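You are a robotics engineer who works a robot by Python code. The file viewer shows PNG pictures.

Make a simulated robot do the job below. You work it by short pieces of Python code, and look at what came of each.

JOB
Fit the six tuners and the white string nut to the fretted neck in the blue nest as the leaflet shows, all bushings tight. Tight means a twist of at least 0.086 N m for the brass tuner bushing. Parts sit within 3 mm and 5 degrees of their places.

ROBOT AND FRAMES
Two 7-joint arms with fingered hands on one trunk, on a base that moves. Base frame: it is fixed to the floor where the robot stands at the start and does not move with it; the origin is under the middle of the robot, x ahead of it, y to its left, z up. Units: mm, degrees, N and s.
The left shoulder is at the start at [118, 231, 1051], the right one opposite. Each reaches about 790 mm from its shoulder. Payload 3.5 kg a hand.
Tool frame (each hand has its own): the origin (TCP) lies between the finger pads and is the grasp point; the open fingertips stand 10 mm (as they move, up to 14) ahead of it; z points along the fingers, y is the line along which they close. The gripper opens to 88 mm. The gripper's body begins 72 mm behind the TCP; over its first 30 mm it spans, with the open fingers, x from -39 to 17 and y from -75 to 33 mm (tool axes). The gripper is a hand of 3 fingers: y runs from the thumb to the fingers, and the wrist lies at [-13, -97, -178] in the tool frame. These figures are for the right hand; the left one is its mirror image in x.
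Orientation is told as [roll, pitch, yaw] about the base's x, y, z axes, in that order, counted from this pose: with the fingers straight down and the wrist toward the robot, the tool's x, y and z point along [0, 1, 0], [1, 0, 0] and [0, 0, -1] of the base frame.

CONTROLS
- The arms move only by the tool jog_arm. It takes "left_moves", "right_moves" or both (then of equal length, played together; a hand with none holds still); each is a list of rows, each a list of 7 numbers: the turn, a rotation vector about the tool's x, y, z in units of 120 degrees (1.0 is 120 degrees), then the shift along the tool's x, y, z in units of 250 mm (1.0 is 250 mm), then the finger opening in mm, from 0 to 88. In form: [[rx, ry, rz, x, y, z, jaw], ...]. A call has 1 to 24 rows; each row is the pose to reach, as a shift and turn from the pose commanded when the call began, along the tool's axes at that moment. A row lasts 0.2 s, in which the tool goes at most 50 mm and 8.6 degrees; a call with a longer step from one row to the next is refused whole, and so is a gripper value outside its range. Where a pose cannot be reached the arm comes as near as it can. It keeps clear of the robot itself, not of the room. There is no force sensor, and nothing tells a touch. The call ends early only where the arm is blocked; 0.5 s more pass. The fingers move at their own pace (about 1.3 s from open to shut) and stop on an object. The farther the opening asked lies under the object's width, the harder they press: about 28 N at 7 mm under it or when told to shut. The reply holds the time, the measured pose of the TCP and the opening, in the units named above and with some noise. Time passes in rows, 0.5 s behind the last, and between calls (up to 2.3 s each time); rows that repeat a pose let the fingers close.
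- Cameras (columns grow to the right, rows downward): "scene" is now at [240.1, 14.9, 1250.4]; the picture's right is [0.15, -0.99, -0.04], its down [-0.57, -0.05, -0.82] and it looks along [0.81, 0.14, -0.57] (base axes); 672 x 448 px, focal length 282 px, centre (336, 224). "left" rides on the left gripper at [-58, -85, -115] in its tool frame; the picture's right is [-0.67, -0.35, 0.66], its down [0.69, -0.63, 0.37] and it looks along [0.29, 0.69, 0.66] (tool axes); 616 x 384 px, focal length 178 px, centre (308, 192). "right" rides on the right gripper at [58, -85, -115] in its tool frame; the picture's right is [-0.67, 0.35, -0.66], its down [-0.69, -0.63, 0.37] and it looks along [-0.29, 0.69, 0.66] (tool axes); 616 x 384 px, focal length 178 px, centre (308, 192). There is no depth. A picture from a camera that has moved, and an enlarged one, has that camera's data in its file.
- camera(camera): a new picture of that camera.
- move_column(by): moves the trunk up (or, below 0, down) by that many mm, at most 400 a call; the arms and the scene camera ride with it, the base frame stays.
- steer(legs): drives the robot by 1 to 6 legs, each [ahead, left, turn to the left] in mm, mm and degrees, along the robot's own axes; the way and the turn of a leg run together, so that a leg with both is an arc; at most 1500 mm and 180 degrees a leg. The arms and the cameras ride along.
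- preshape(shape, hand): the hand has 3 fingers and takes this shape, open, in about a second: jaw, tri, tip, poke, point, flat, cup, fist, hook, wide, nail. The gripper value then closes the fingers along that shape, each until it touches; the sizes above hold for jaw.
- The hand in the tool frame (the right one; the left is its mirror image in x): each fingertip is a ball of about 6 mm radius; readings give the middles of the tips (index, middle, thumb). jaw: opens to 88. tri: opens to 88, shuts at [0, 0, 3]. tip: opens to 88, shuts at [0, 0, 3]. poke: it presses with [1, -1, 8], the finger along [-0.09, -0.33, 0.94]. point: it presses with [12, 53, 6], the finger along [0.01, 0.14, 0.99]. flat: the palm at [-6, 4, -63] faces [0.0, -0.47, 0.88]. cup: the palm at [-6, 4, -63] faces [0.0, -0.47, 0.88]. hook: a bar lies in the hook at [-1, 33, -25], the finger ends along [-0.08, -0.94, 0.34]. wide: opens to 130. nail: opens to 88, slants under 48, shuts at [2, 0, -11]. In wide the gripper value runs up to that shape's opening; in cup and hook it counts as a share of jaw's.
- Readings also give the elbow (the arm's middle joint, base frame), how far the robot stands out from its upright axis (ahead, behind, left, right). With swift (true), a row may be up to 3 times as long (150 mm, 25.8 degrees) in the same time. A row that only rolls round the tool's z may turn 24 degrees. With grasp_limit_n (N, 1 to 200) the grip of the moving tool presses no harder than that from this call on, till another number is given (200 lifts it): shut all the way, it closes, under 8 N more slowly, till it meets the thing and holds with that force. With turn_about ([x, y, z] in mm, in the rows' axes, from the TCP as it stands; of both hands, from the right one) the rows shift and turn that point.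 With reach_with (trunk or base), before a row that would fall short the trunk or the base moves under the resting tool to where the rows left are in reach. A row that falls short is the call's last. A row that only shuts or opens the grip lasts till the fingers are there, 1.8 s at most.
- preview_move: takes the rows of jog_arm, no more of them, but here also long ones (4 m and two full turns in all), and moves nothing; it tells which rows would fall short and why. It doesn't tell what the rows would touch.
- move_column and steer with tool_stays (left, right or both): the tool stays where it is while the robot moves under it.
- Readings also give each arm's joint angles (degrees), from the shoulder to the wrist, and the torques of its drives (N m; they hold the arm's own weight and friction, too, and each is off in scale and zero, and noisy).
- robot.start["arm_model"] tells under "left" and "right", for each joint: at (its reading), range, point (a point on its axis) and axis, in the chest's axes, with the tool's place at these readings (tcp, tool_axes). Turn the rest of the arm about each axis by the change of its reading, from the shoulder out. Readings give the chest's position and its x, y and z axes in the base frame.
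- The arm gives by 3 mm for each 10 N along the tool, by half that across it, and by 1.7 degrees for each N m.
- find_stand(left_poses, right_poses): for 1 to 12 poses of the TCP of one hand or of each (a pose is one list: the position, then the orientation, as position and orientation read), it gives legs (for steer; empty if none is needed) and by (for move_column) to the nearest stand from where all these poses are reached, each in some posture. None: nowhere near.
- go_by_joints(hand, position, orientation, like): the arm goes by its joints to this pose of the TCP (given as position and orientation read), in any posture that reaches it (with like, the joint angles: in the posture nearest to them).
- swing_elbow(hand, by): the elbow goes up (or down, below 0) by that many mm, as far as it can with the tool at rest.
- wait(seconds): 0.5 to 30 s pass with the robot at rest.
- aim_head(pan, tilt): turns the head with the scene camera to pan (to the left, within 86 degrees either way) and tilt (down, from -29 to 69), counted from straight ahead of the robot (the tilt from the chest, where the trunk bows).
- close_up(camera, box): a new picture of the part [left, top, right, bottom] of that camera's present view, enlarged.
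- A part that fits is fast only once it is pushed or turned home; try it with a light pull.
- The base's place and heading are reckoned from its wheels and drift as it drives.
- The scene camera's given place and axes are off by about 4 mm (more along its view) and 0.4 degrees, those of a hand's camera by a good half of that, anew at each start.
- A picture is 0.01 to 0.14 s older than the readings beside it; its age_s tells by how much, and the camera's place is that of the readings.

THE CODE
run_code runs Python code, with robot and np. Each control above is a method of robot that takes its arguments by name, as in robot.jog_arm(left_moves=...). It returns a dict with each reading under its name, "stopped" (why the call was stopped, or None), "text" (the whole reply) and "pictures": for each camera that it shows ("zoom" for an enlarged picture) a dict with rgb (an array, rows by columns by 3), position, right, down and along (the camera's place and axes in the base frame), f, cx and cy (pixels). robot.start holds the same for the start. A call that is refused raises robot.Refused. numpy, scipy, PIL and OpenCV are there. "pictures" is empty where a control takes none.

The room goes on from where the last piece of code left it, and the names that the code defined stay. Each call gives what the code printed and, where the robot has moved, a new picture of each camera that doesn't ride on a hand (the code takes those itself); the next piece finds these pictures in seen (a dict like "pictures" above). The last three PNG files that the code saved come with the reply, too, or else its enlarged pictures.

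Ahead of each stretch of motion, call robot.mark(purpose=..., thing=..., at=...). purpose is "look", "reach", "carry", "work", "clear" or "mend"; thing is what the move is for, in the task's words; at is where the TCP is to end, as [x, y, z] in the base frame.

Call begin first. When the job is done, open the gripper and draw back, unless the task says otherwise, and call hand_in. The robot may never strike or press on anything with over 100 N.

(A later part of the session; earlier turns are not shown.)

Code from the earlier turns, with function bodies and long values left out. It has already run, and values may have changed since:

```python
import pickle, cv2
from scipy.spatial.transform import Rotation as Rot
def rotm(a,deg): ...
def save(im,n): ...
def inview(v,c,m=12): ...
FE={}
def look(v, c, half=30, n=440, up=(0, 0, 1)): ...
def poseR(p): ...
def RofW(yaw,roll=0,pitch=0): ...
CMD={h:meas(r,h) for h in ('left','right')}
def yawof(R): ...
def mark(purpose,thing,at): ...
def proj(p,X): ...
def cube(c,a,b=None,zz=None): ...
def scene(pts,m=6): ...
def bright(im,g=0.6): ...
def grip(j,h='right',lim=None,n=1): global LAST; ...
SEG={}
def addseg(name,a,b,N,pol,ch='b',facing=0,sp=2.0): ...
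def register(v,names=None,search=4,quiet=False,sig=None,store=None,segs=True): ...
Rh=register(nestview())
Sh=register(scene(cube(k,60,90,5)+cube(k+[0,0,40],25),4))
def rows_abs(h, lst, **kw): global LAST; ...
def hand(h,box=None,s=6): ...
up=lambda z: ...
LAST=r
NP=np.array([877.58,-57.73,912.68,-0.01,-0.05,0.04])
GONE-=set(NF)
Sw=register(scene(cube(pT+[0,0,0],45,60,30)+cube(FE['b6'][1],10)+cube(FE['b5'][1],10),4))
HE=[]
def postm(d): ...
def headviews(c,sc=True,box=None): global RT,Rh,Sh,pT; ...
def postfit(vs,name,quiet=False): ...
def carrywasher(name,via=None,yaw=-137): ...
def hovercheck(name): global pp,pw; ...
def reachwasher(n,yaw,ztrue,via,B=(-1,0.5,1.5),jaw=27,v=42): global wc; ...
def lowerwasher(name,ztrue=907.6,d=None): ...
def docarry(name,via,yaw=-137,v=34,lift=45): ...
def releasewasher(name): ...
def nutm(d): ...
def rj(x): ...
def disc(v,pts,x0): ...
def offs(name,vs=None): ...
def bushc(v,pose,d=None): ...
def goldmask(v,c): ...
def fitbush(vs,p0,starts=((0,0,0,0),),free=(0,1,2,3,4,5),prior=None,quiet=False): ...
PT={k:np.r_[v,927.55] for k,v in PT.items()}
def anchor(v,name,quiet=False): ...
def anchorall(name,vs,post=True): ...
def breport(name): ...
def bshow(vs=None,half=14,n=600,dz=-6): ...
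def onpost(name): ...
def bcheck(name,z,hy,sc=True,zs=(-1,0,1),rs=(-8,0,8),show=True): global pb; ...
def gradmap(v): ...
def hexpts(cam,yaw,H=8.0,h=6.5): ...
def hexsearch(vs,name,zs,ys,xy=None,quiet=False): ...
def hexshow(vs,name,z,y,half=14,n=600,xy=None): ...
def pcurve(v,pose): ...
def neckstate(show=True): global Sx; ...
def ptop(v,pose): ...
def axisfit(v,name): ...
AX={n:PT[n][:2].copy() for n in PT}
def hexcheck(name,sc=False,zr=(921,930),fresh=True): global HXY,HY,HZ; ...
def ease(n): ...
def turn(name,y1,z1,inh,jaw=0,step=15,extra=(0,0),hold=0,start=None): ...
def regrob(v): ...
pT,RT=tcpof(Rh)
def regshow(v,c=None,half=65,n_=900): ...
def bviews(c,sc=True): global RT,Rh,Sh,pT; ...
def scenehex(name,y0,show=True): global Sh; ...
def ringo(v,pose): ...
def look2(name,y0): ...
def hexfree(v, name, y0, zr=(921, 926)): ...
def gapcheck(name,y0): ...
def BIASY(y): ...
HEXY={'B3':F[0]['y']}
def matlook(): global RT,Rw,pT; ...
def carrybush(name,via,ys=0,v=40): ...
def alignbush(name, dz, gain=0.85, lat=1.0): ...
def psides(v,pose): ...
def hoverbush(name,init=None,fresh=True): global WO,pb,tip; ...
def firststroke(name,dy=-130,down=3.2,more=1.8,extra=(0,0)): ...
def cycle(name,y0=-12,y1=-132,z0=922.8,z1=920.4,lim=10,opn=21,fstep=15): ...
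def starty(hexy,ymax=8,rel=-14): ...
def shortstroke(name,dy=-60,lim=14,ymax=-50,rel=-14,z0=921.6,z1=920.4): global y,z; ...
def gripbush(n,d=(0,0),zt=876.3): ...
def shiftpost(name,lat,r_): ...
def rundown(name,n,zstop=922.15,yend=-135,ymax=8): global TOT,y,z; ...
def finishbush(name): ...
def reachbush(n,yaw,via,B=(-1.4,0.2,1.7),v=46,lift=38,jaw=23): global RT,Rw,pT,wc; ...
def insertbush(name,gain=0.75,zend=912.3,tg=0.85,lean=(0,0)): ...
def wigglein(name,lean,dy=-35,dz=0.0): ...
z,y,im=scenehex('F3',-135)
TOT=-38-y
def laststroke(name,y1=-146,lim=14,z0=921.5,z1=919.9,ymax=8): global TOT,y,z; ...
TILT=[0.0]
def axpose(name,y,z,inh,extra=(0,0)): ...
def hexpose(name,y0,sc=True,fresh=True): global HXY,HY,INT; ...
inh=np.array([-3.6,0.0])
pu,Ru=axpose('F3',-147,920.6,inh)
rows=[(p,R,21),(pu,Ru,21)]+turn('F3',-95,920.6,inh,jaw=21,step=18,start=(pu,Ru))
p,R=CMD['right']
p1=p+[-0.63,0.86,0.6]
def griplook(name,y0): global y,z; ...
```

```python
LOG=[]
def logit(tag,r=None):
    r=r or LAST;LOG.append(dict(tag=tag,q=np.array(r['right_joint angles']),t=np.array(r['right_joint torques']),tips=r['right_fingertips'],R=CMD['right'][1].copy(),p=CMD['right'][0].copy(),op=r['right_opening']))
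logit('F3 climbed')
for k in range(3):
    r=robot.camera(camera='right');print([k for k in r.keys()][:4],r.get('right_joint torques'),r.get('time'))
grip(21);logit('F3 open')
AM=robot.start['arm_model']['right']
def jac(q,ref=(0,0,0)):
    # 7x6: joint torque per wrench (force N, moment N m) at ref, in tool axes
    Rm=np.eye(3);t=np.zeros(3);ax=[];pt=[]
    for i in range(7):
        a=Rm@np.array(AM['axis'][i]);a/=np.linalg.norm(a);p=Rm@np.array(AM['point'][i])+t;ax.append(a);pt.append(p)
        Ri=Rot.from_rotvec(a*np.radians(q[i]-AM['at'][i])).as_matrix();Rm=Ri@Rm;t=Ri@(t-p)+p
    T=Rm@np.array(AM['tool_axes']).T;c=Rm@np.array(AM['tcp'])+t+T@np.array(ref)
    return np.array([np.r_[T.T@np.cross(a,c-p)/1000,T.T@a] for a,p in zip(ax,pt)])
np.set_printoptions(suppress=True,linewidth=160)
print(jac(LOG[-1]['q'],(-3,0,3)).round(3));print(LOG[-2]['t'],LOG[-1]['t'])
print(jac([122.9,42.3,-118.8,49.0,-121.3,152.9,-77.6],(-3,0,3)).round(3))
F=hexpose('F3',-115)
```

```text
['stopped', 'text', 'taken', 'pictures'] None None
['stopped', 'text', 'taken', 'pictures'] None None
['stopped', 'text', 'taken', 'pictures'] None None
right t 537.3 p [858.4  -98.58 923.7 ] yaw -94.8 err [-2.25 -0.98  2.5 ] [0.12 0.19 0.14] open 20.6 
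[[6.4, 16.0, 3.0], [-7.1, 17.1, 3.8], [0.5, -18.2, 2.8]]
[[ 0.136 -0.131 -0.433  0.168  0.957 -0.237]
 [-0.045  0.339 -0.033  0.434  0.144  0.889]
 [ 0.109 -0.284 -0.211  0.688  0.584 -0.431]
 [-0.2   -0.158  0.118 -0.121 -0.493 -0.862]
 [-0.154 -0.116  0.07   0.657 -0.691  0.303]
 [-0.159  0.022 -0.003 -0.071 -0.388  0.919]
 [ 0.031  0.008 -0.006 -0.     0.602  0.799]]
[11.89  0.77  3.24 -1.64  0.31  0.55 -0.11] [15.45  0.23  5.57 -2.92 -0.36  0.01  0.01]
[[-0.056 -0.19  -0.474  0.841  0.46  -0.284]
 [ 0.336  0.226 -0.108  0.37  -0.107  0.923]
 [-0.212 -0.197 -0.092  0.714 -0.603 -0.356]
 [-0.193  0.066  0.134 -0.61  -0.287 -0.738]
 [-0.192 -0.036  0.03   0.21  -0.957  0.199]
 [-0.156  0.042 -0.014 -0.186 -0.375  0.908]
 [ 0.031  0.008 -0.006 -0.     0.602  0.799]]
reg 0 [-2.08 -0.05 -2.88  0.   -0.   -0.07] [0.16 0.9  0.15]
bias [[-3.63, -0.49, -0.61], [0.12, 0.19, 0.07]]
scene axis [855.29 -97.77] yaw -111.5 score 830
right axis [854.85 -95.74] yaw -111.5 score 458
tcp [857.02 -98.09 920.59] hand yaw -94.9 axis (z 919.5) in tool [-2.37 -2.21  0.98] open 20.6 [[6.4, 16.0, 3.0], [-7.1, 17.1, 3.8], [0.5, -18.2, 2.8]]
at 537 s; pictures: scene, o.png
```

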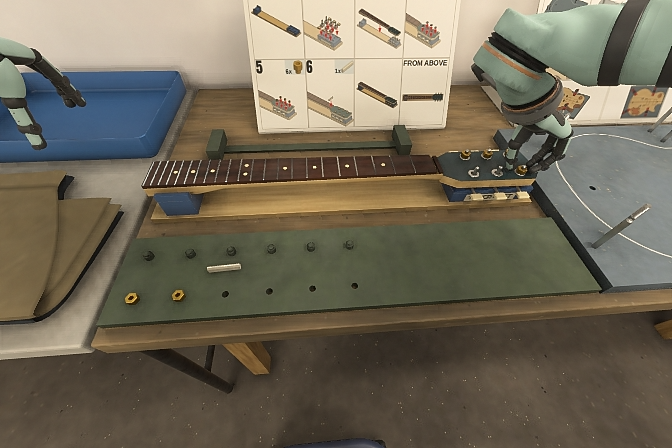

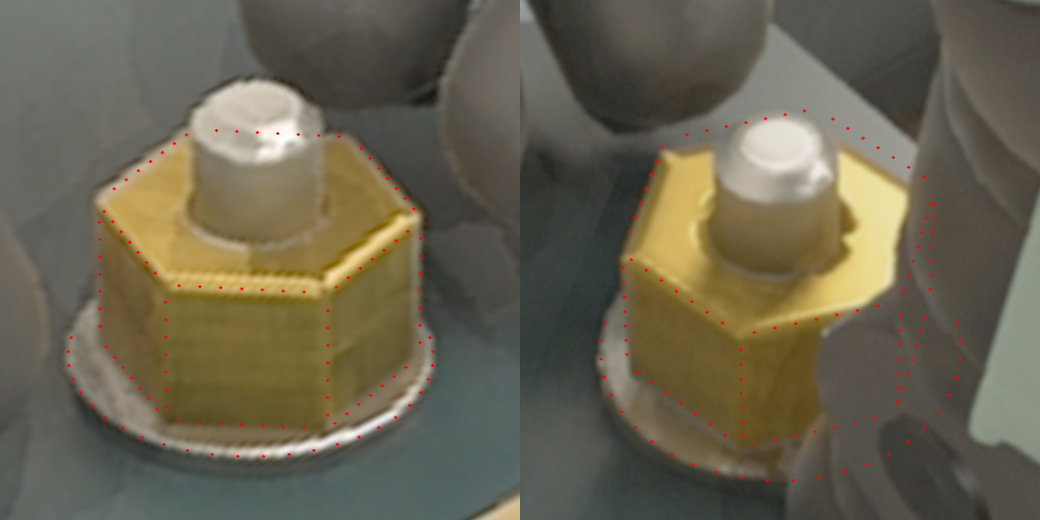

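```python
SIG=np.array([0.5,0.5,0.4,0.3,0.1,0.06,0.015])
def wrench(a,b,ref=(-2.3,0,3)):
    # wrench that the hand exerts in state a, against the free state b (lists of log entries)
    dt=np.mean([e['t'] for e in a],0)-np.mean([e['t'] for e in b],0);J=jac(a[0]['q'],ref)
    A=np.r_[J/SIG[:,None],np.c_[np.zeros((2,3)),np.eye(2)/0.02,np.zeros(2)]];w,*_=np.linalg.lstsq(A,np.r_[dt/SIG,0,0],rcond=None)
    return w,dt-J@w
def readtq(tag,n=2):
    global LAST
    logit(tag)
    for k in range(n): LAST=robot.wait(seconds=0.5);logit(tag)
    es=LOG[-n-1:];print(tag,[e['t'].tolist() for e in es]);return es
p,R=CMD['right'];p1=p+[-1.3,0.3,-0.5];inh=np.array([-2.3,0.0])
mark('work','brass tuner bushing',p1)
rows_abs('right',[(p1,R,21)])
free=readtq('F3 free',1)
grip(0,lim=14);g0=readtq('F3 grip',0);print(wrench(g0,free)[0].round(3))
for yy in (-115,-130):
    rows_abs('right',turn('F3',yy,CMD['right'][0][2]-0.4,inh,jaw=0,step=7));g=readtq('F3 twist',1);print(wrench(g,free)[0].round(3))
    z,y,im=scenehex('F3',-120)
griplook('F3',-120)
```

```text
right t 537.8 p [858.56 -97.83 923.2 ] yaw -94.8 err [-0.79 -0.54  2.5 ] [0.12 0.19 0.14] open 20.5 
F3 free [[14.84, 0.78, 5.94, -2.58, -0.38, 0.09, 0.03], [15.19, 0.36, 5.57, -2.48, -0.33, 0.05, -0.03]]
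right t 539.4 p [858.49 -96.93 922.8 ] yaw -94.9 err [-0.86  0.37  2.1 ] [0.32 0.27 0.04] open 5.4 
[[7.3, 4.5, 2.9], [-6.7, 9.2, 3.6], [1.0, -8.3, 1.8]]
F3 grip [[15.23, 0.36, 6.45, -1.84, -0.23, 0.1, -0.01]]
[-0.32  -1.463 -0.438 -0.001  0.002  0.009]
right t 540.6 p [859.52 -98.06 923.8 ] yaw -114.8 err [-0.01  0.57  3.5 ] [ 0.09 -0.04  0.15] open 4.2 
F3 twist [[14.37, 1.12, 4.0, -0.95, 0.58, 1.01, -0.13], [14.24, 0.54, 4.14, -1.01, 0.63, 0.82, -0.13]]
[-5.113  1.696  2.228  0.     0.001  0.035]
scene axis [853.29 -95.31] 0.57 hex z 924.00 yaw -114 score 317 open 3.9 [[6.4, 0.9, 1.2], [-8.0, 9.0, 3.9], [-1.1, -4.8, 0.2]]
right t 542.2 p [858.43 -99.79 924.3 ] yaw -129.7 err [-0.9  -0.64  4.4 ] [-0.35 -0.1   0.37] open 4.4 
F3 twist [[12.58, 0.72, 3.66, -1.18, 0.92, 1.01, -0.11], [13.0, 0.85, 3.65, -1.28, 0.83, 0.92, -0.15]]
[-5.294  2.98   5.122  0.003 -0.004  0.058]
scene axis [853.42 -95.31] 0.6 hex z 923.80 yaw -120 score 312 open 4.4 [[6.4, 0.3, 1.5], [-8.0, 9.0, 3.9], [-1.1, -4.8, 0.2]]
scene axis [853.43 -95.31] 0.6 hex z 923.80 yaw -120 score 314 open 4.4 [[6.4, 0.3, 1.5], [-8.0, 9.0, 3.9], [-1.1, -4.8, 0.2]]
reg 0 [-1.11  1.11  0.26  0.01  0.04 -0.01] [0.13 0.21 0.22]
bias [[-0.82, 0.23, 5.05], [-0.32, -0.2, 0.26]]
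tcp [858.51 -98.93 924.95] yaw -129.76 axis in tool [-3.59  0.29  5.46] torques [13.0, 0.85, 3.65, -1.28, 0.83, 0.92, -0.15]
at 543 s; pictures: scene, o.png
```

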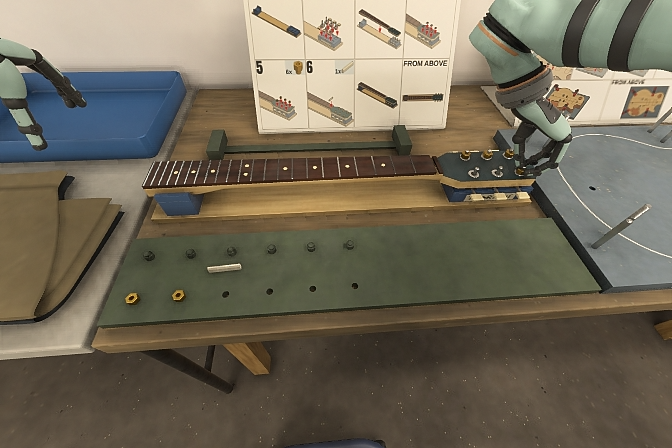

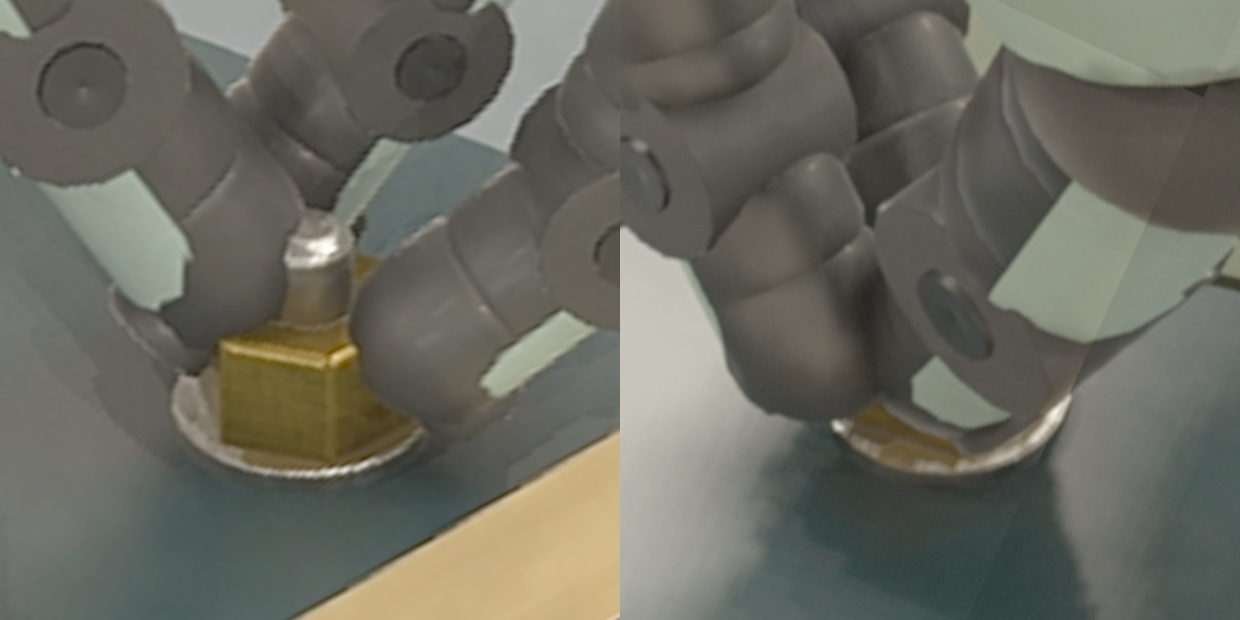

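```python
HP={'B3':np.array([899.25,-97.6]),'B2':np.array([899.0,-57.65]),'B1':np.array([899.2,-18.1])}
def hexsegs(name):
    for k in range(6):
        a=np.radians(HEXY[name]+60*k);n=np.array([np.cos(a),np.sin(a),0]);t=np.array([-n[1],n[0],0]);c=np.r_[HP[name],922.25]+6.4*n
        addseg('hx%s_%d'%(name,k),c-3.2*t,c+3.2*t,n,-1,ch='rb',sp=0.6);SEG['hx%s_%d'%(name,k)]['facing']=-1;SEG['hx%s_%d'%(name,k)]['minw']=20
for n in HP: hexsegs(n)
GONE.add('xF3')
grip(21);free=readtq('F3 free',1)
AX['F3']=np.array([855.3,-97.4]);inh=np.array([-1.3,0.3])
rows_abs('right',turn('F3',-111,920.4,inh,jaw=21,step=10));logit('F3 free')
F=hexpose('F3',-120)
```

```text
right t 544.0 p [858.62 -98.64 921.8 ] yaw -130.2 err [-0.71  0.52  1.9 ] [-0.21 -0.09 -0.14] open 21.3 
[[8.4, 16.1, 3.7], [-7.0, 16.7, 2.8], [0.9, -17.6, 3.0]]
F3 free [[16.51, 0.85, 4.34, -3.39, -0.2, 0.07, -0.02], [17.02, 1.19, 4.8, -3.06, -0.25, 0.07, 0.02]]
right t 545.2 p [856.04 -96.89 922.6 ] yaw -110.8 err [-2.6   1.25  2.2 ] [-0.22 -0.02  0.26] open 21.4 
reg 0 [-1.35 -1.01  1.12  0.02  0.05 -0.11] [0.13 0.16 0.14]
bias [[-2.95, 0.54, 2.88], [-0.21, 0.02, 0.15]]
scene axis [855.17 -97.69] yaw -125.0 score 863
right axis [854.46 -98.  ] yaw -123.5 score 673
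tcp [855.7  -97.6  923.28] hand yaw -110.9 axis (z 919.5) in tool [-1.02  0.6   3.82] open 21.4 [[8.4, 16.1, 3.7], [-7.0, 16.7, 2.8], [-0.1, -16.9, 3.5]]
at 545 s; pictures: scene, o.png
```

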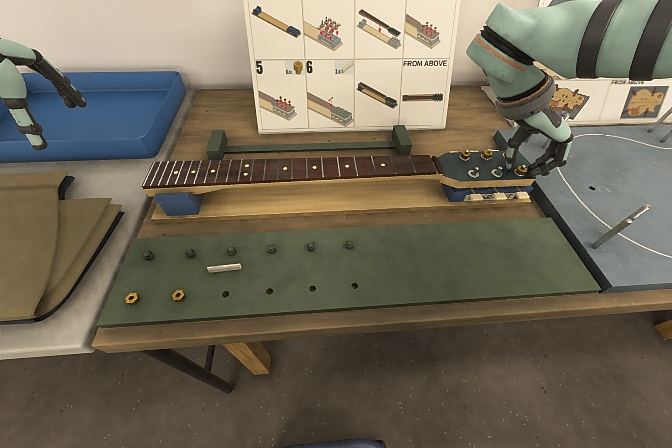

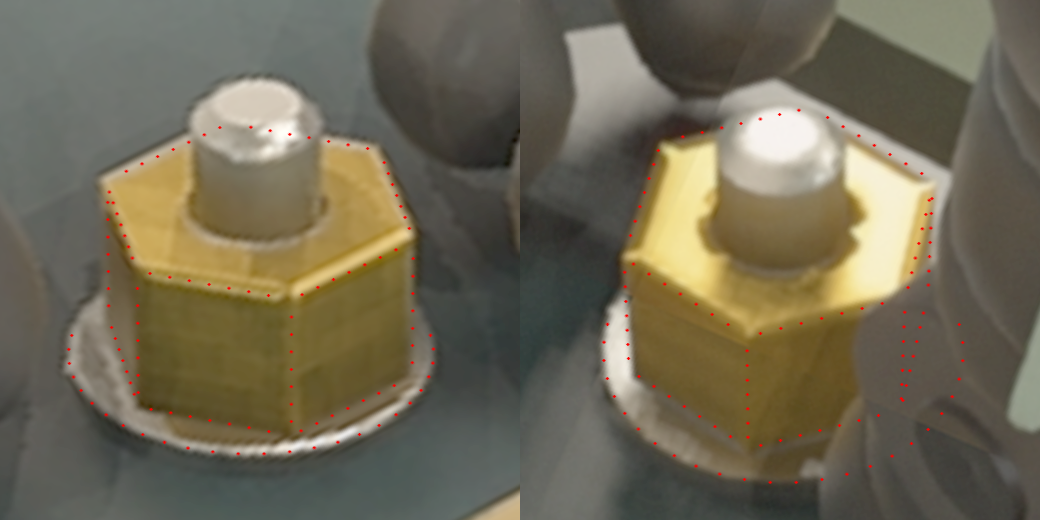

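```python
free=LOG[-3:]
grip(0,lim=12);g0=readtq('F3 grip',0);print(wrench(g0,free)[0].round(3))
for yy,dz in ((-133,-1.5),(-148,-0.7)):
    rows_abs('right',turn('F3',yy,CMD['right'][0][2]+dz,inh,jaw=0,step=8));g=readtq('F3 twist',1);print(wrench(g,free)[0].round(3))
    z,y,im=scenehex('F3',-130)
    if LAST['right_fingertips'][2][1]>-6.5: break
griplook('F3',-130)
```

```text
right t 546.3 p [856.93 -98.35 922.8 ] yaw -110.9 err [-1.71 -0.21  2.4 ] [-0.29 -0.21  0.17] open 2.6 
[[6.3, 3.8, 3.5], [-7.0, 7.7, 4.0], [0.4, -7.6, 1.7]]
F3 grip [[15.43, 0.97, 5.0, -1.93, -0.1, 0.09, 0.0]]
[-0.138 -0.672  2.383 -0.002  0.005  0.037]
right t 547.5 p [857.56 -97.92 923.8 ] yaw -132.8 err [-1.08  0.73  4.9 ] [-0.2  -0.22  0.27] open 0.6 
F3 twist [[11.21, 0.62, 2.31, -0.3, 1.32, 1.34, -0.15], [11.45, 1.33, 2.83, -0.03, 1.25, 1.39, -0.26]]
[-7.369  5.463  9.627  0.     0.001  0.063]
scene axis [852.69 -95.89] 0.58 hex z 923.80 yaw -134 score 373 open 0.6 [[6.6, 0.8, 2.4], [-5.9, 9.0, 5.5], [-1.5, -4.5, 1.1]]
scene axis [852.65 -95.94] 0.58 hex z 923.80 yaw -134 score 368 open 0.6 [[6.6, 0.8, 2.4], [-5.9, 9.0, 5.5], [-1.5, -4.5, 1.1]]
reg 0 [-1.25 -0.02  0.97 -0.02 -0.06 -0.15] [0.12 0.19 0.15]
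bias [[-1.34, 0.42, 5.72], [-0.29, -0.35, 0.12]]
tcp [857.3  -98.23 924.62] yaw -132.91 axis in tool [-2.07  0.49  5.14] torques [11.45, 1.33, 2.83, -0.03, 1.25, 1.39, -0.26]
at 548 s; pictures: scene, o.png
```

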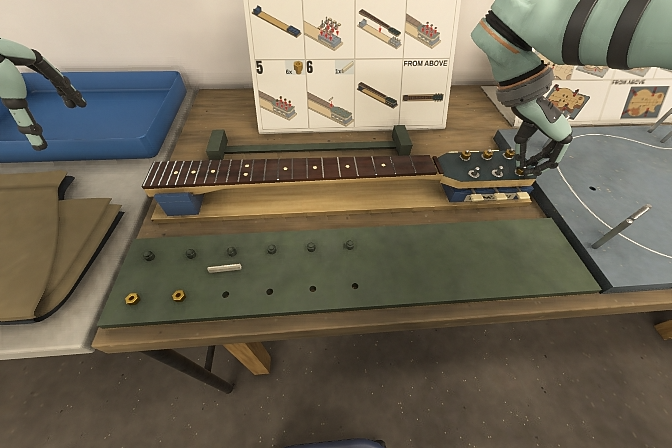

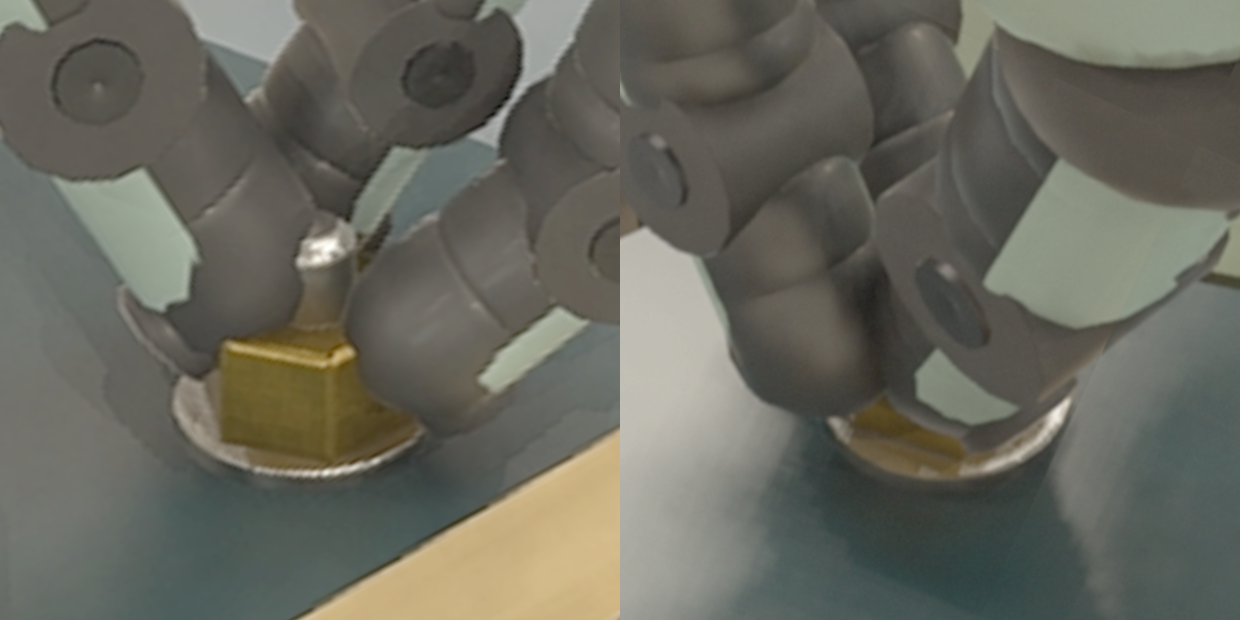

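```python
TILT[0]=0.0;inh=np.array([-1.8,0.3]);AX['F3']=np.array([855.6,-97.4])
p,R=CMD['right'];pu,Ru=axpose('F3',-129,919.6,inh)
rows=[(p,R,21),(pu,Ru,21)]+turn('F3',-109,919.3,inh,jaw=21,step=10,start=(pu,Ru))
mark('work','brass tuner bushing',rows[-1][0]);rows_abs('right',rows);free=readtq('F3 free2',1)
print(wrench(free,[e for e in LOG if e['tag']=='F3 free'][-1:])[0].round(2))
F=hexpose('F3',-120);im0=np.hstack([bright(look(v,np.r_[PT['F3'][:2],921],26,620)['rgb'],0.6) for v in (Sh,Rh)]);save(im0,'o.png')
```

```text
right t 549.9 p [859.05 -98.25 922.  ] yaw -109.0 err [-0.3   0.15  2.7 ] [-0.03 -0.09 -0.05] open 20.7 
F3 free2 [[16.09, 0.5, 5.15, -2.71, -0.18, 0.15, -0.03], [15.25, 1.0, 5.53, -2.77, -0.25, 0.06, -0.04]]
[-0.06  0.11  0.29 -0.    0.   -0.  ]
reg 0 [-1.9  -0.9  -0.   -0.06 -0.16 -0.06] [0.12 0.17 0.14]
bias [[-2.94, -0.03, 1.76], [0.0, -0.29, -0.21]]
scene axis [855.16 -97.84] yaw -126.5 score 884
right axis [854.96 -97.54] yaw -122.0 score 769
tcp [856.42 -98.43 921.06] hand yaw -109.2 axis (z 919.5) in tool [-1.68 -0.36  1.55] open 20.7 [[6.9, 15.9, 3.3], [-6.6, 17.3, 3.1], [0.2, -17.9, 3.2]]
at 550 s; pictures: scene, o.png
```

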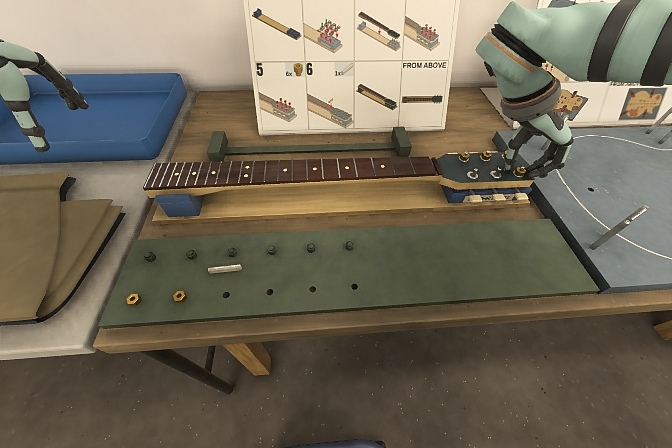

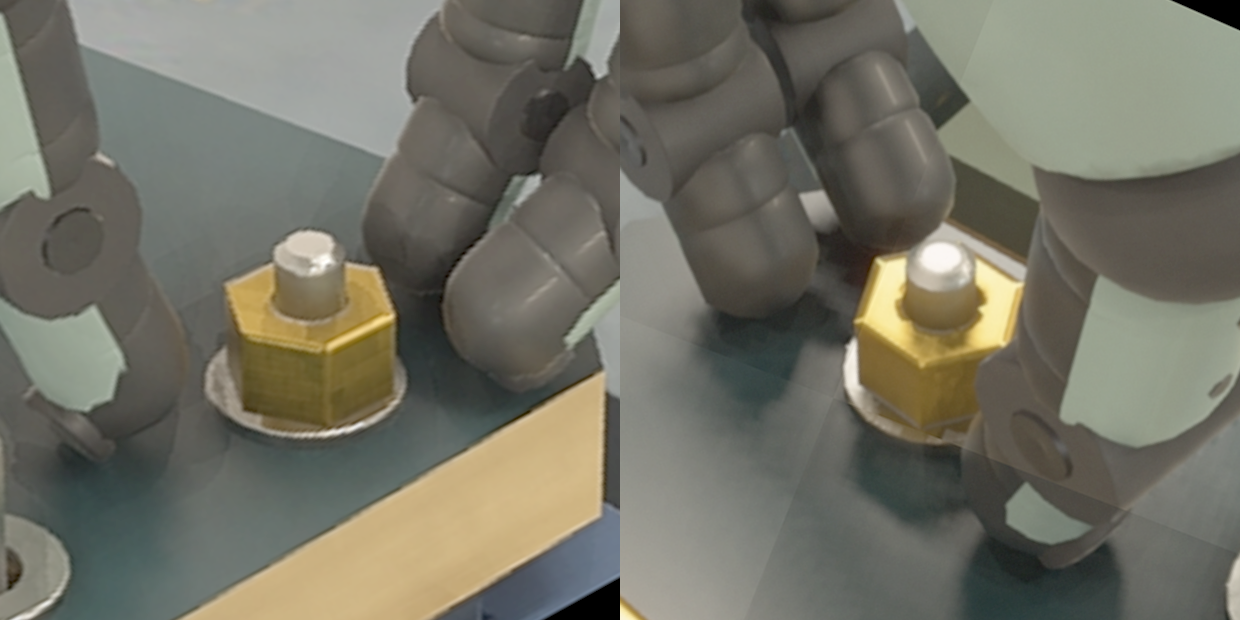

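```python
p,R=CMD['right']
rows=[(p,R,0)]+turn('F3',-145,918.4,inh,jaw=0,step=12)
mark('work','brass tuner bushing',rows[-1][0]);rows_abs('right',rows,grasp_limit_n=13);g=readtq('F3 twist',2)
for e in g: print(wrench([e],free)[0].round(3))
griplook('F3',-130)
```

```text
right t 552.5 p [859.82 -99.63 922.4 ] yaw -144.8 err [ 1.09 -0.14  4.  ] [ 0.28 -0.05  0.15] open 0.2 
F3 twist [[10.6, 0.57, 3.06, 0.95, 1.94, 2.37, -0.33], [10.41, -0.65, 2.76, 2.19, 1.75, 2.11, -0.15], [11.65, -1.05, 4.02, 1.3, 1.88, 1.52, -0.28]]
[-11.542  11.359   7.324   0.001  -0.001   0.026]
[-10.24    8.773  10.867  -0.003   0.01    0.238]
[-9.416  3.347 10.357  0.     0.004  0.103]
scene axis [855.09 -97.04] 0.58 hex z 922.65 yaw -159 score 346 open 0.2 [[5.1, -4.3, 0.2], [-7.9, 8.5, 5.3], [0.4, 6.4, -1.6]]
reg 0 [ 0.81  1.17 -0.55  0.01  0.    0.01] [0.2  0.22 0.18]
bias [[-0.09, -1.35, 5.66], [-0.07, -0.05, -0.04]]
tcp [ 858.64 -100.84  924.06] yaw -145.04 axis in tool [-4.57  0.53  4.55] torques [11.65, -1.05, 4.02, 1.3, 1.88, 1.52, -0.28]
at 554 s; pictures: scene, o.png
```

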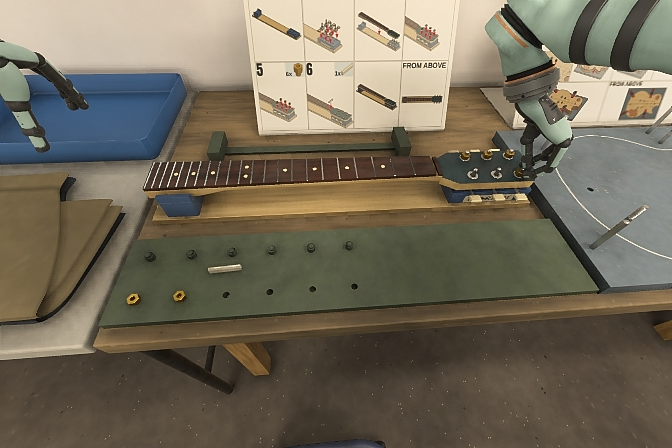

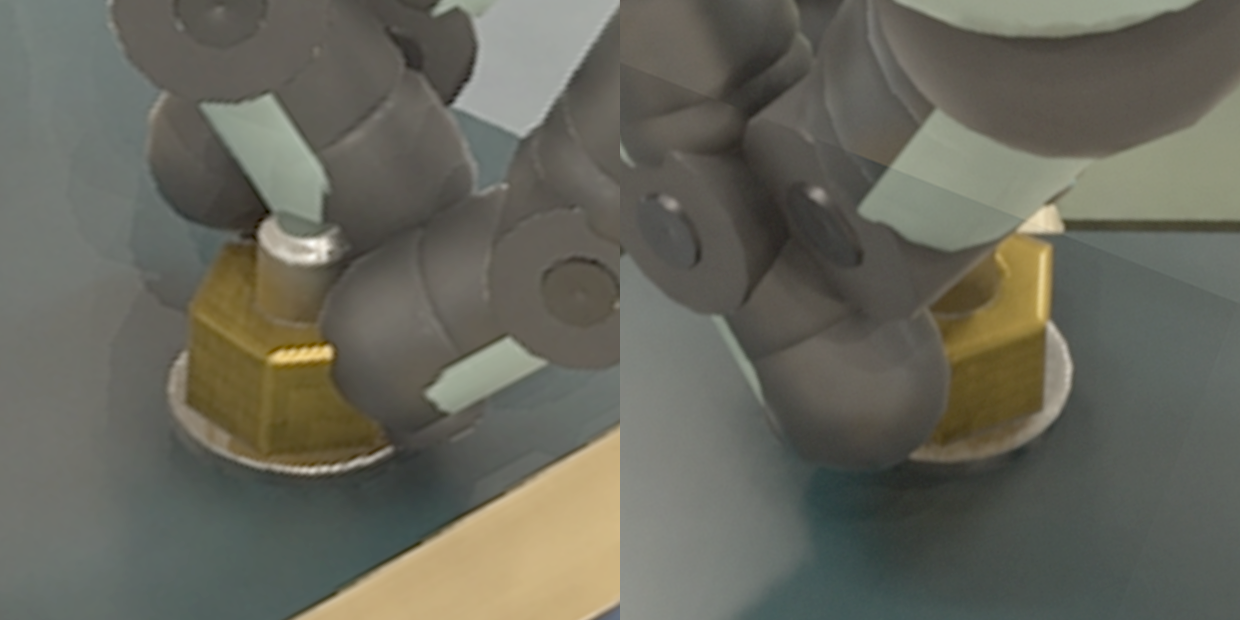

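```python
p,R=CMD['right'];p1=p+[0,0,9]-1.5*R[:,0]
mark('clear','brass tuner bushing',p1)
rows_abs('right',[((p+p1)/2,R,0),(p1,R,8),(p1,R,21)],grasp_limit_n=10);free=readtq('F3 free3',0)
F=hexpose('F3',-150);neckstate()
```

```text
right t 555.2 p [856.8  -98.17 929.4 ] yaw -144.9 err [-1.08  0.09  2.  ] [-0.08 -0.06  0.05] open 21.9 
F3 free3 [[16.72, 0.84, 4.76, -3.23, -0.2, 0.11, 0.0]]
reg 0 [ 0.31  0.01 -2.88 -0.04 -0.03 -0.03] [0.16 0.2  0.14]
bias [[0.03, 0.39, -0.68], [-0.12, -0.08, 0.02]]
scene axis [856.28 -97.88] yaw -155.5 score 663
right axis [857.04 -97.15] yaw -152.5 score 497
tcp [857.9  -97.86 926.72] hand yaw -145.0 axis (z 919.5) in tool [-1.09  0.29  7.22] open 21.9 [[6.8, 17.4, 2.9], [-7.4, 16.8, 3.3], [-0.5, -18.4, 2.3]]
reg scene 2 0 / 0 dv [-0.07 -0.02  0.11  0.01  0.    0.01] med 0.005 0.000 sd [0.35 0.31 0.38]
B3 post [-0.05  4.01] [0.41] washer [0.35 1.21] [0.28]
B2 post [ 0.07 -0.  ] [0.35] washer [-1.65  1.08] [0.4]
B1 post [-1.34 -2.48] [0.39] washer [-0.99  1.38] [0.45]
F3 post [-1.05 -1.18] [0.75] washer [-2.09 -1.67] [0.37]
F2 post [-0.24 -0.06] [0.87] washer [-0.49  0.17] [0.56]
F1 post [ 0.16 -0.06] [0.92] washer [-0.43 -0.04] [0.55]
at 555 s; pictures: scene, o.png, o2.png
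```

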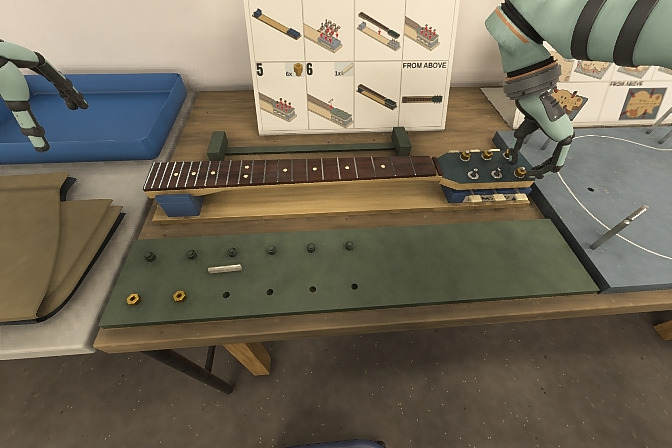

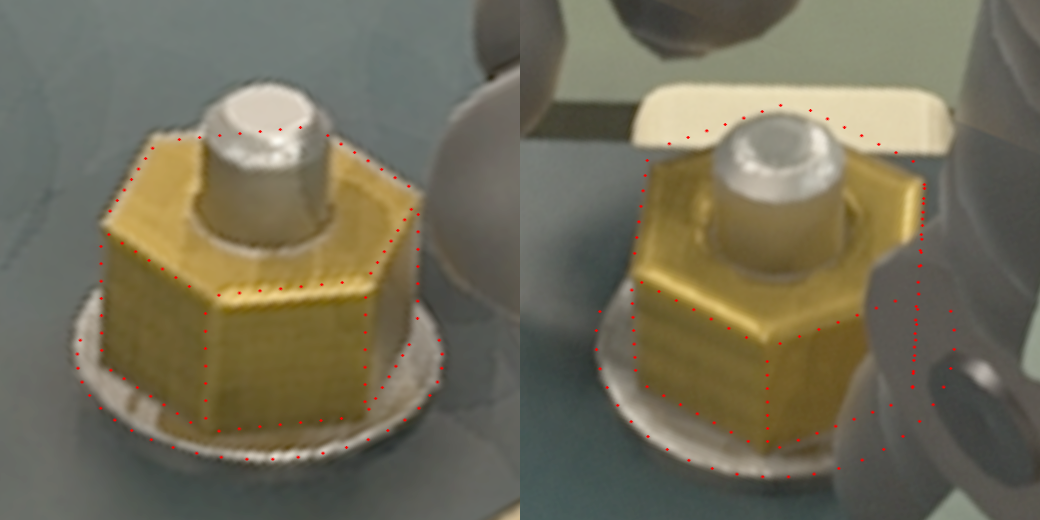

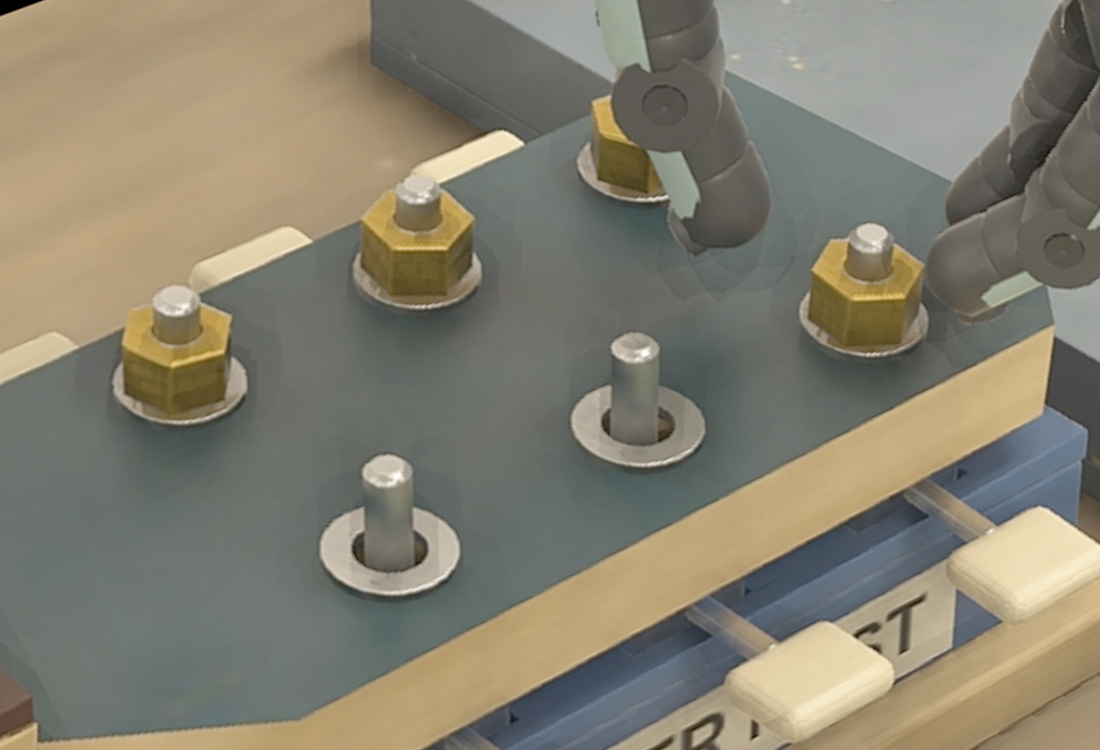

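```python
neckstate(True)
```

```text
reg scene 2 0 / 0 dv [-0.07 -0.02  0.11  0.01  0.    0.01] med 0.005 0.000 sd [0.35 0.31 0.38]
B3 post [-0.11  4.  ] [0.35] washer [0.55 1.57] [0.28]
B2 post [ 0.07 -0.01] [0.35] washer [-1.65  1.07] [0.39]
B1 post [-1.26 -2.43] [0.32] washer [-0.99  1.37] [0.44]
F3 post [-1.05 -1.18] [0.78] washer [-2.09 -1.67] [0.37]
F2 post [-0.24 -0.07] [0.87] washer [-0.49  0.17] [0.56]
F1 post [ 0.15 -0.06] [0.93] washer [-0.43 -0.04] [0.55]
at 555 s; pictures: o2.png
```

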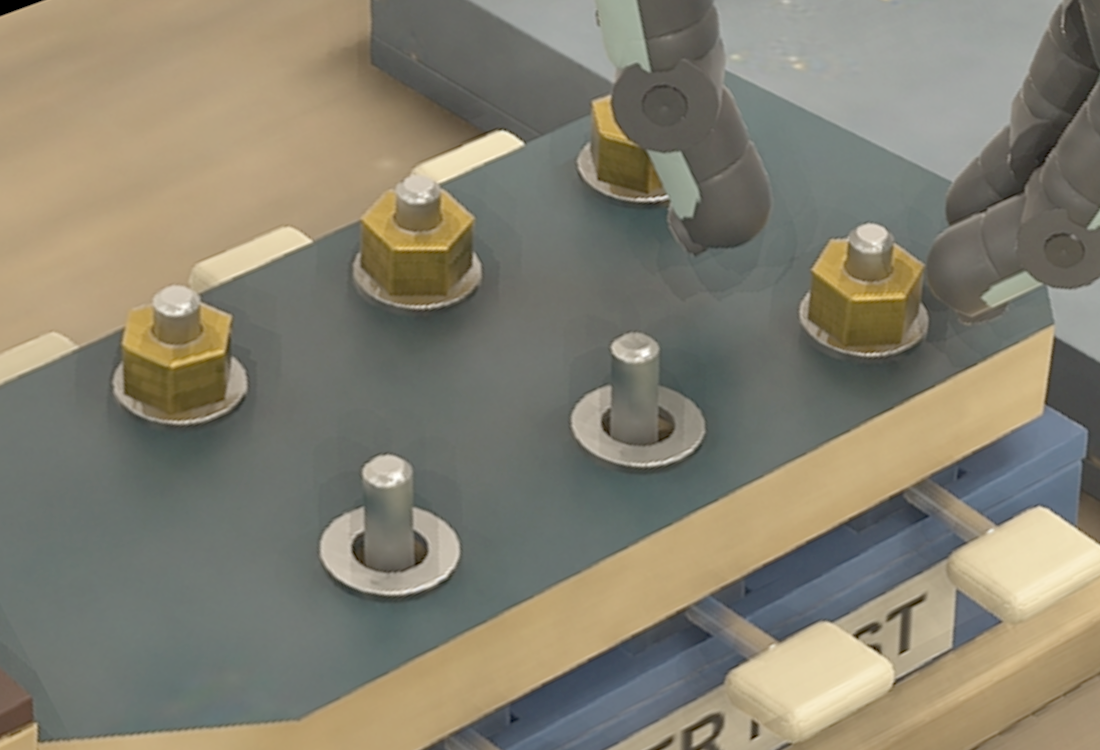

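```python
Sa=register(scene(cube(NP[:3]+[0,20,0],60,130,25)+cube(FE['b2'][1],9)+cube(FE['b1'][1],9),3))
c=NP[:3]+[0,0,0]
ims=[bright(look(v,c,80,800)['rgb'],0.6) for v in (Sw,Sa)]
save(np.hstack(ims),'o.png')
Ra=hand('right',[0,0,616,384])
save(bright(Ra['rgb'],0.6),'o2.png')
print(list(SEG.keys()));print(list(FE.keys()),GONE)
```

```text
reg scene 10 83 / 103 dv [ 2.35 -0.27 -1.11 -0.05 -0.02  0.01] med 0.128 0.082 sd [0.22 0.22 0.26]
['kB1_0', 'kB1_1', 'kB1_2', 'kB1_3', 'kB2_0', 'kB2_1', 'kB2_2', 'kB2_3', 'kB3_0', 'kB3_1', 'kB3_2', 'kB3_3', 'kF1_0', 'kF1_1', 'kF1_2', 'kF1_3', 'kF2_0', 'kF2_1', 'kF2_2', 'kF2_3', 'kF3_0', 'kF3_1', 'kF3_2', 'kF3_3', 'head_0', 'head_1', 'head_2', 'head_3', 'head_4', 'head_5', 'hxB3_0', 'hxB3_1', 'hxB3_2', 'hxB3_3', 'hxB3_4', 'hxB3_5', 'hxB2_0', 'hxB2_1', 'hxB2_2', 'hxB2_3', 'hxB2_4', 'hxB2_5', 'hxB1_0', 'hxB1_1', 'hxB1_2', 'hxB1_3', 'hxB1_4', 'hxB1_5']
['b1', 'b2', 'b3', 'b4', 'b5', 'b6', 'w2', 'w3', 'w5', 'wf1', 'wf2', 'wf3', 'd0', 'd1', 'd2', 'd3', 'd4', 'd5', 'd6', 'd7', 'd8', 'hB1', 'hB2', 'hB3', 'hF1', 'hF2', 'hF3', 'kB1', 'kB2', 'kB3', 'kF1', 'kF2', 'kF3', 'xB3', 'xB2', 'xB1', 'xF3', 'xF2', 'xF1'] {'b5', 'kF3', 'b3', 'hB3', 'kB3', 'wf1', 'hF1', 'wf2', 'kF2', 'xB3', 'b6', 'hF3', 'hB1', 'hB2', 'w2', 'xF3', 'w3', 'kB2', 'kF1', 'xB2', 'w5', 'wf3', 'b4', 'kB1', 'hF2', 'xB1'}
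at 555 s; pictures: o.png
```

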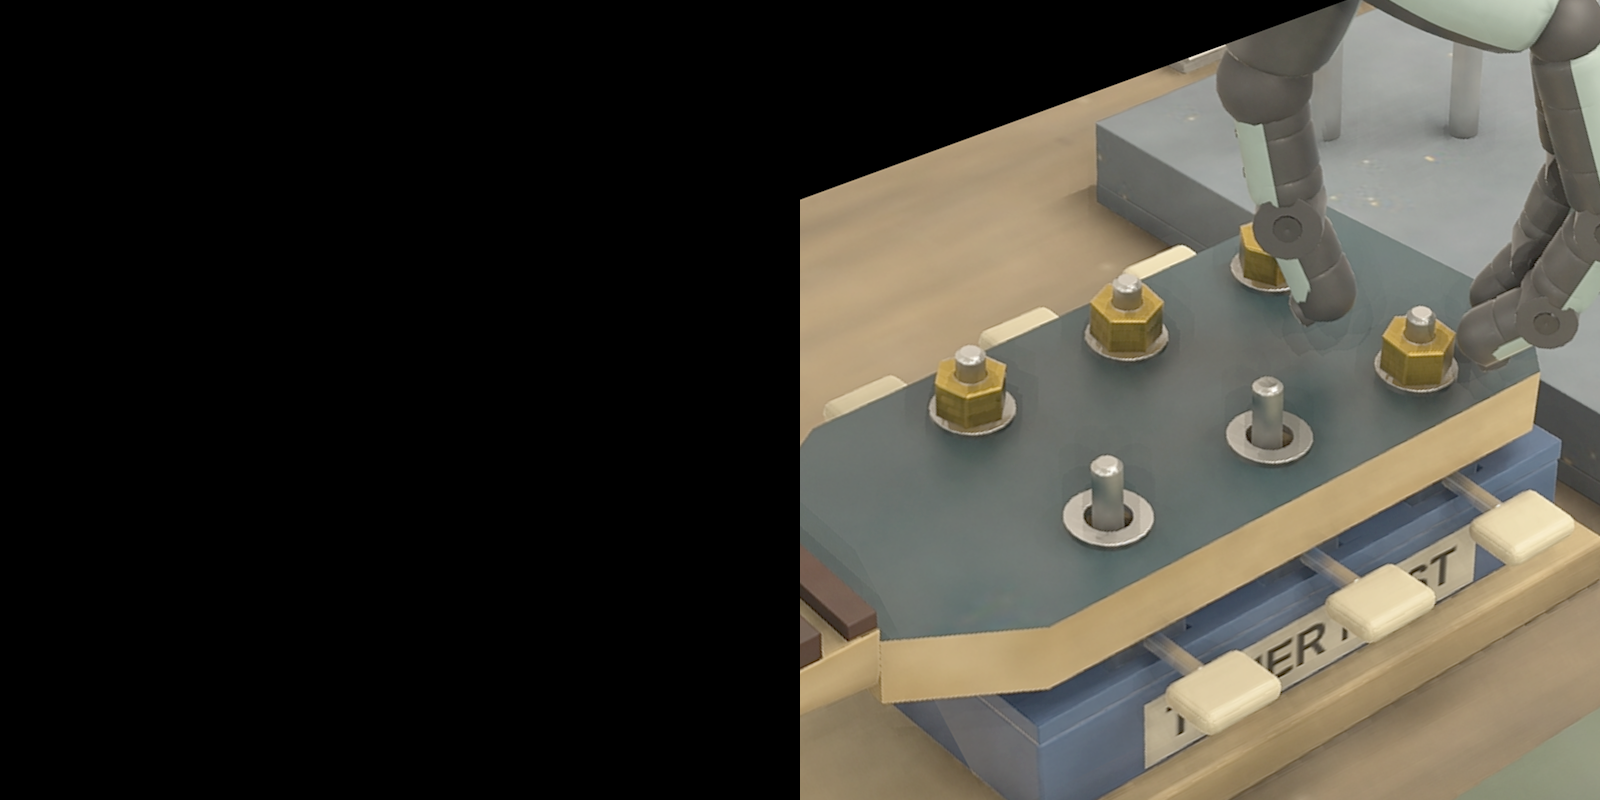

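```python
Sa=register(Sa,names=['b1','b2'],segs=False)
def drawhead(v,c,half,n,pose=None):
    pose=NP if pose is None else pose
    lv=look(v,c,half,n);im=bright(lv['rgb'],0.6);R=poseR(pose)
    for a,b,N in HE:
        P=np.linspace(a,b,20)@R.T+pose[:3]
        for q in proj(lv,P): cv2.circle(im,(int(q[0]*8-4),int(q[1]*8-4)),10,(255,0,0),-1,cv2.LINE_AA,3)
    for k in PT:
        th=np.linspace(0,2*np.pi,16,endpoint=False)
        P=np.r_[AX[k],927.55]+np.c_[np.cos(th),np.sin(th),0*th]*2.2
        P=(P-NP[:3])@poseR(NP)@R.T+pose[:3]
        for q in proj(lv,P): cv2.circle(im,(int(q[0]*8-4),int(q[1]*8-4)),7,(0,0,255),-1,cv2.LINE_AA,3)
    return im
save(drawhead(Sa,NP[:3]+[0,0,0],80,1400)[200:1300],'o.png')
Ra=hand('right',[0,0,616,384]);print(Ra['rgb'].shape)
save(bright(look(Ra,NP[:3]+[0,-10,0],90,1200)['rgb'],0.6),'o2.png')
print(HE, AX)
for k in ['Sb','Sf','Sn','Sh','Sx']:
    v=globals()[k];print(k,v['rgb'].shape,inview(v,NP[:3],20))
```

```text
reg scene 2 0 / 0 dv [-0.07 -0.04  0.13  0.01  0.    0.01] med 0.007 0.000 sd [0.35 0.31 0.38]
(2304, 3696, 3)
[(array([-22.71900992,  90.26482994,   0.        ]), array([-35.32311693,  69.15638786,   0.        ]), array([-0.86193422,  0.50702013, -0.        ])), (array([-36.84564246,  64.50528116,   0.        ]), array([-37.48596272, -57.4956255 ,   0.        ]), array([-0.99998016,  0.00629909, -0.        ])), (array([-35.61356674, -61.7613225 ,   0.        ]), array([-21.94761255, -73.01636202,   0.        ]), array([-0.64752055, -0.76204799, -0.        ])), (array([-17.58093478, -74.62145486,   0.        ]), array([ 34.51557243, -67.04045439,   0.        ]), array([ 0.13704831, -0.99056436, -0.        ])), (array([ 36.86082254, -64.29687596,   0.        ]), array([36.39053273, 64.50365543,  0.        ]), array([ 0.99998995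,  0.00448426, -0.        ])), (array([35.11279235, 69.14372648,  0.        ]), array([26.27793995, 83.76801704,  0.        ]), array([ 0.86193422,  0.50702013, -0.        ]))] {'B3': array([899.6, -97.4]), 'B2': array([899.7, -57.7]), 'B1': array([899.3004, -17.8603]), 'F3': array([855.6, -97.4]), 'F2': array([855.53, -57.47]), 'F1': array([855.4 , -17.65])}
Sb (306, 1596, 3) False
Sf (448, 672, 3) True
Sn (1080, 2640, 3) True
Sh (312, 1308, 3) True
Sx (1110, 2766, 3) True
at 555 s; pictures: o.png, o2.png
```

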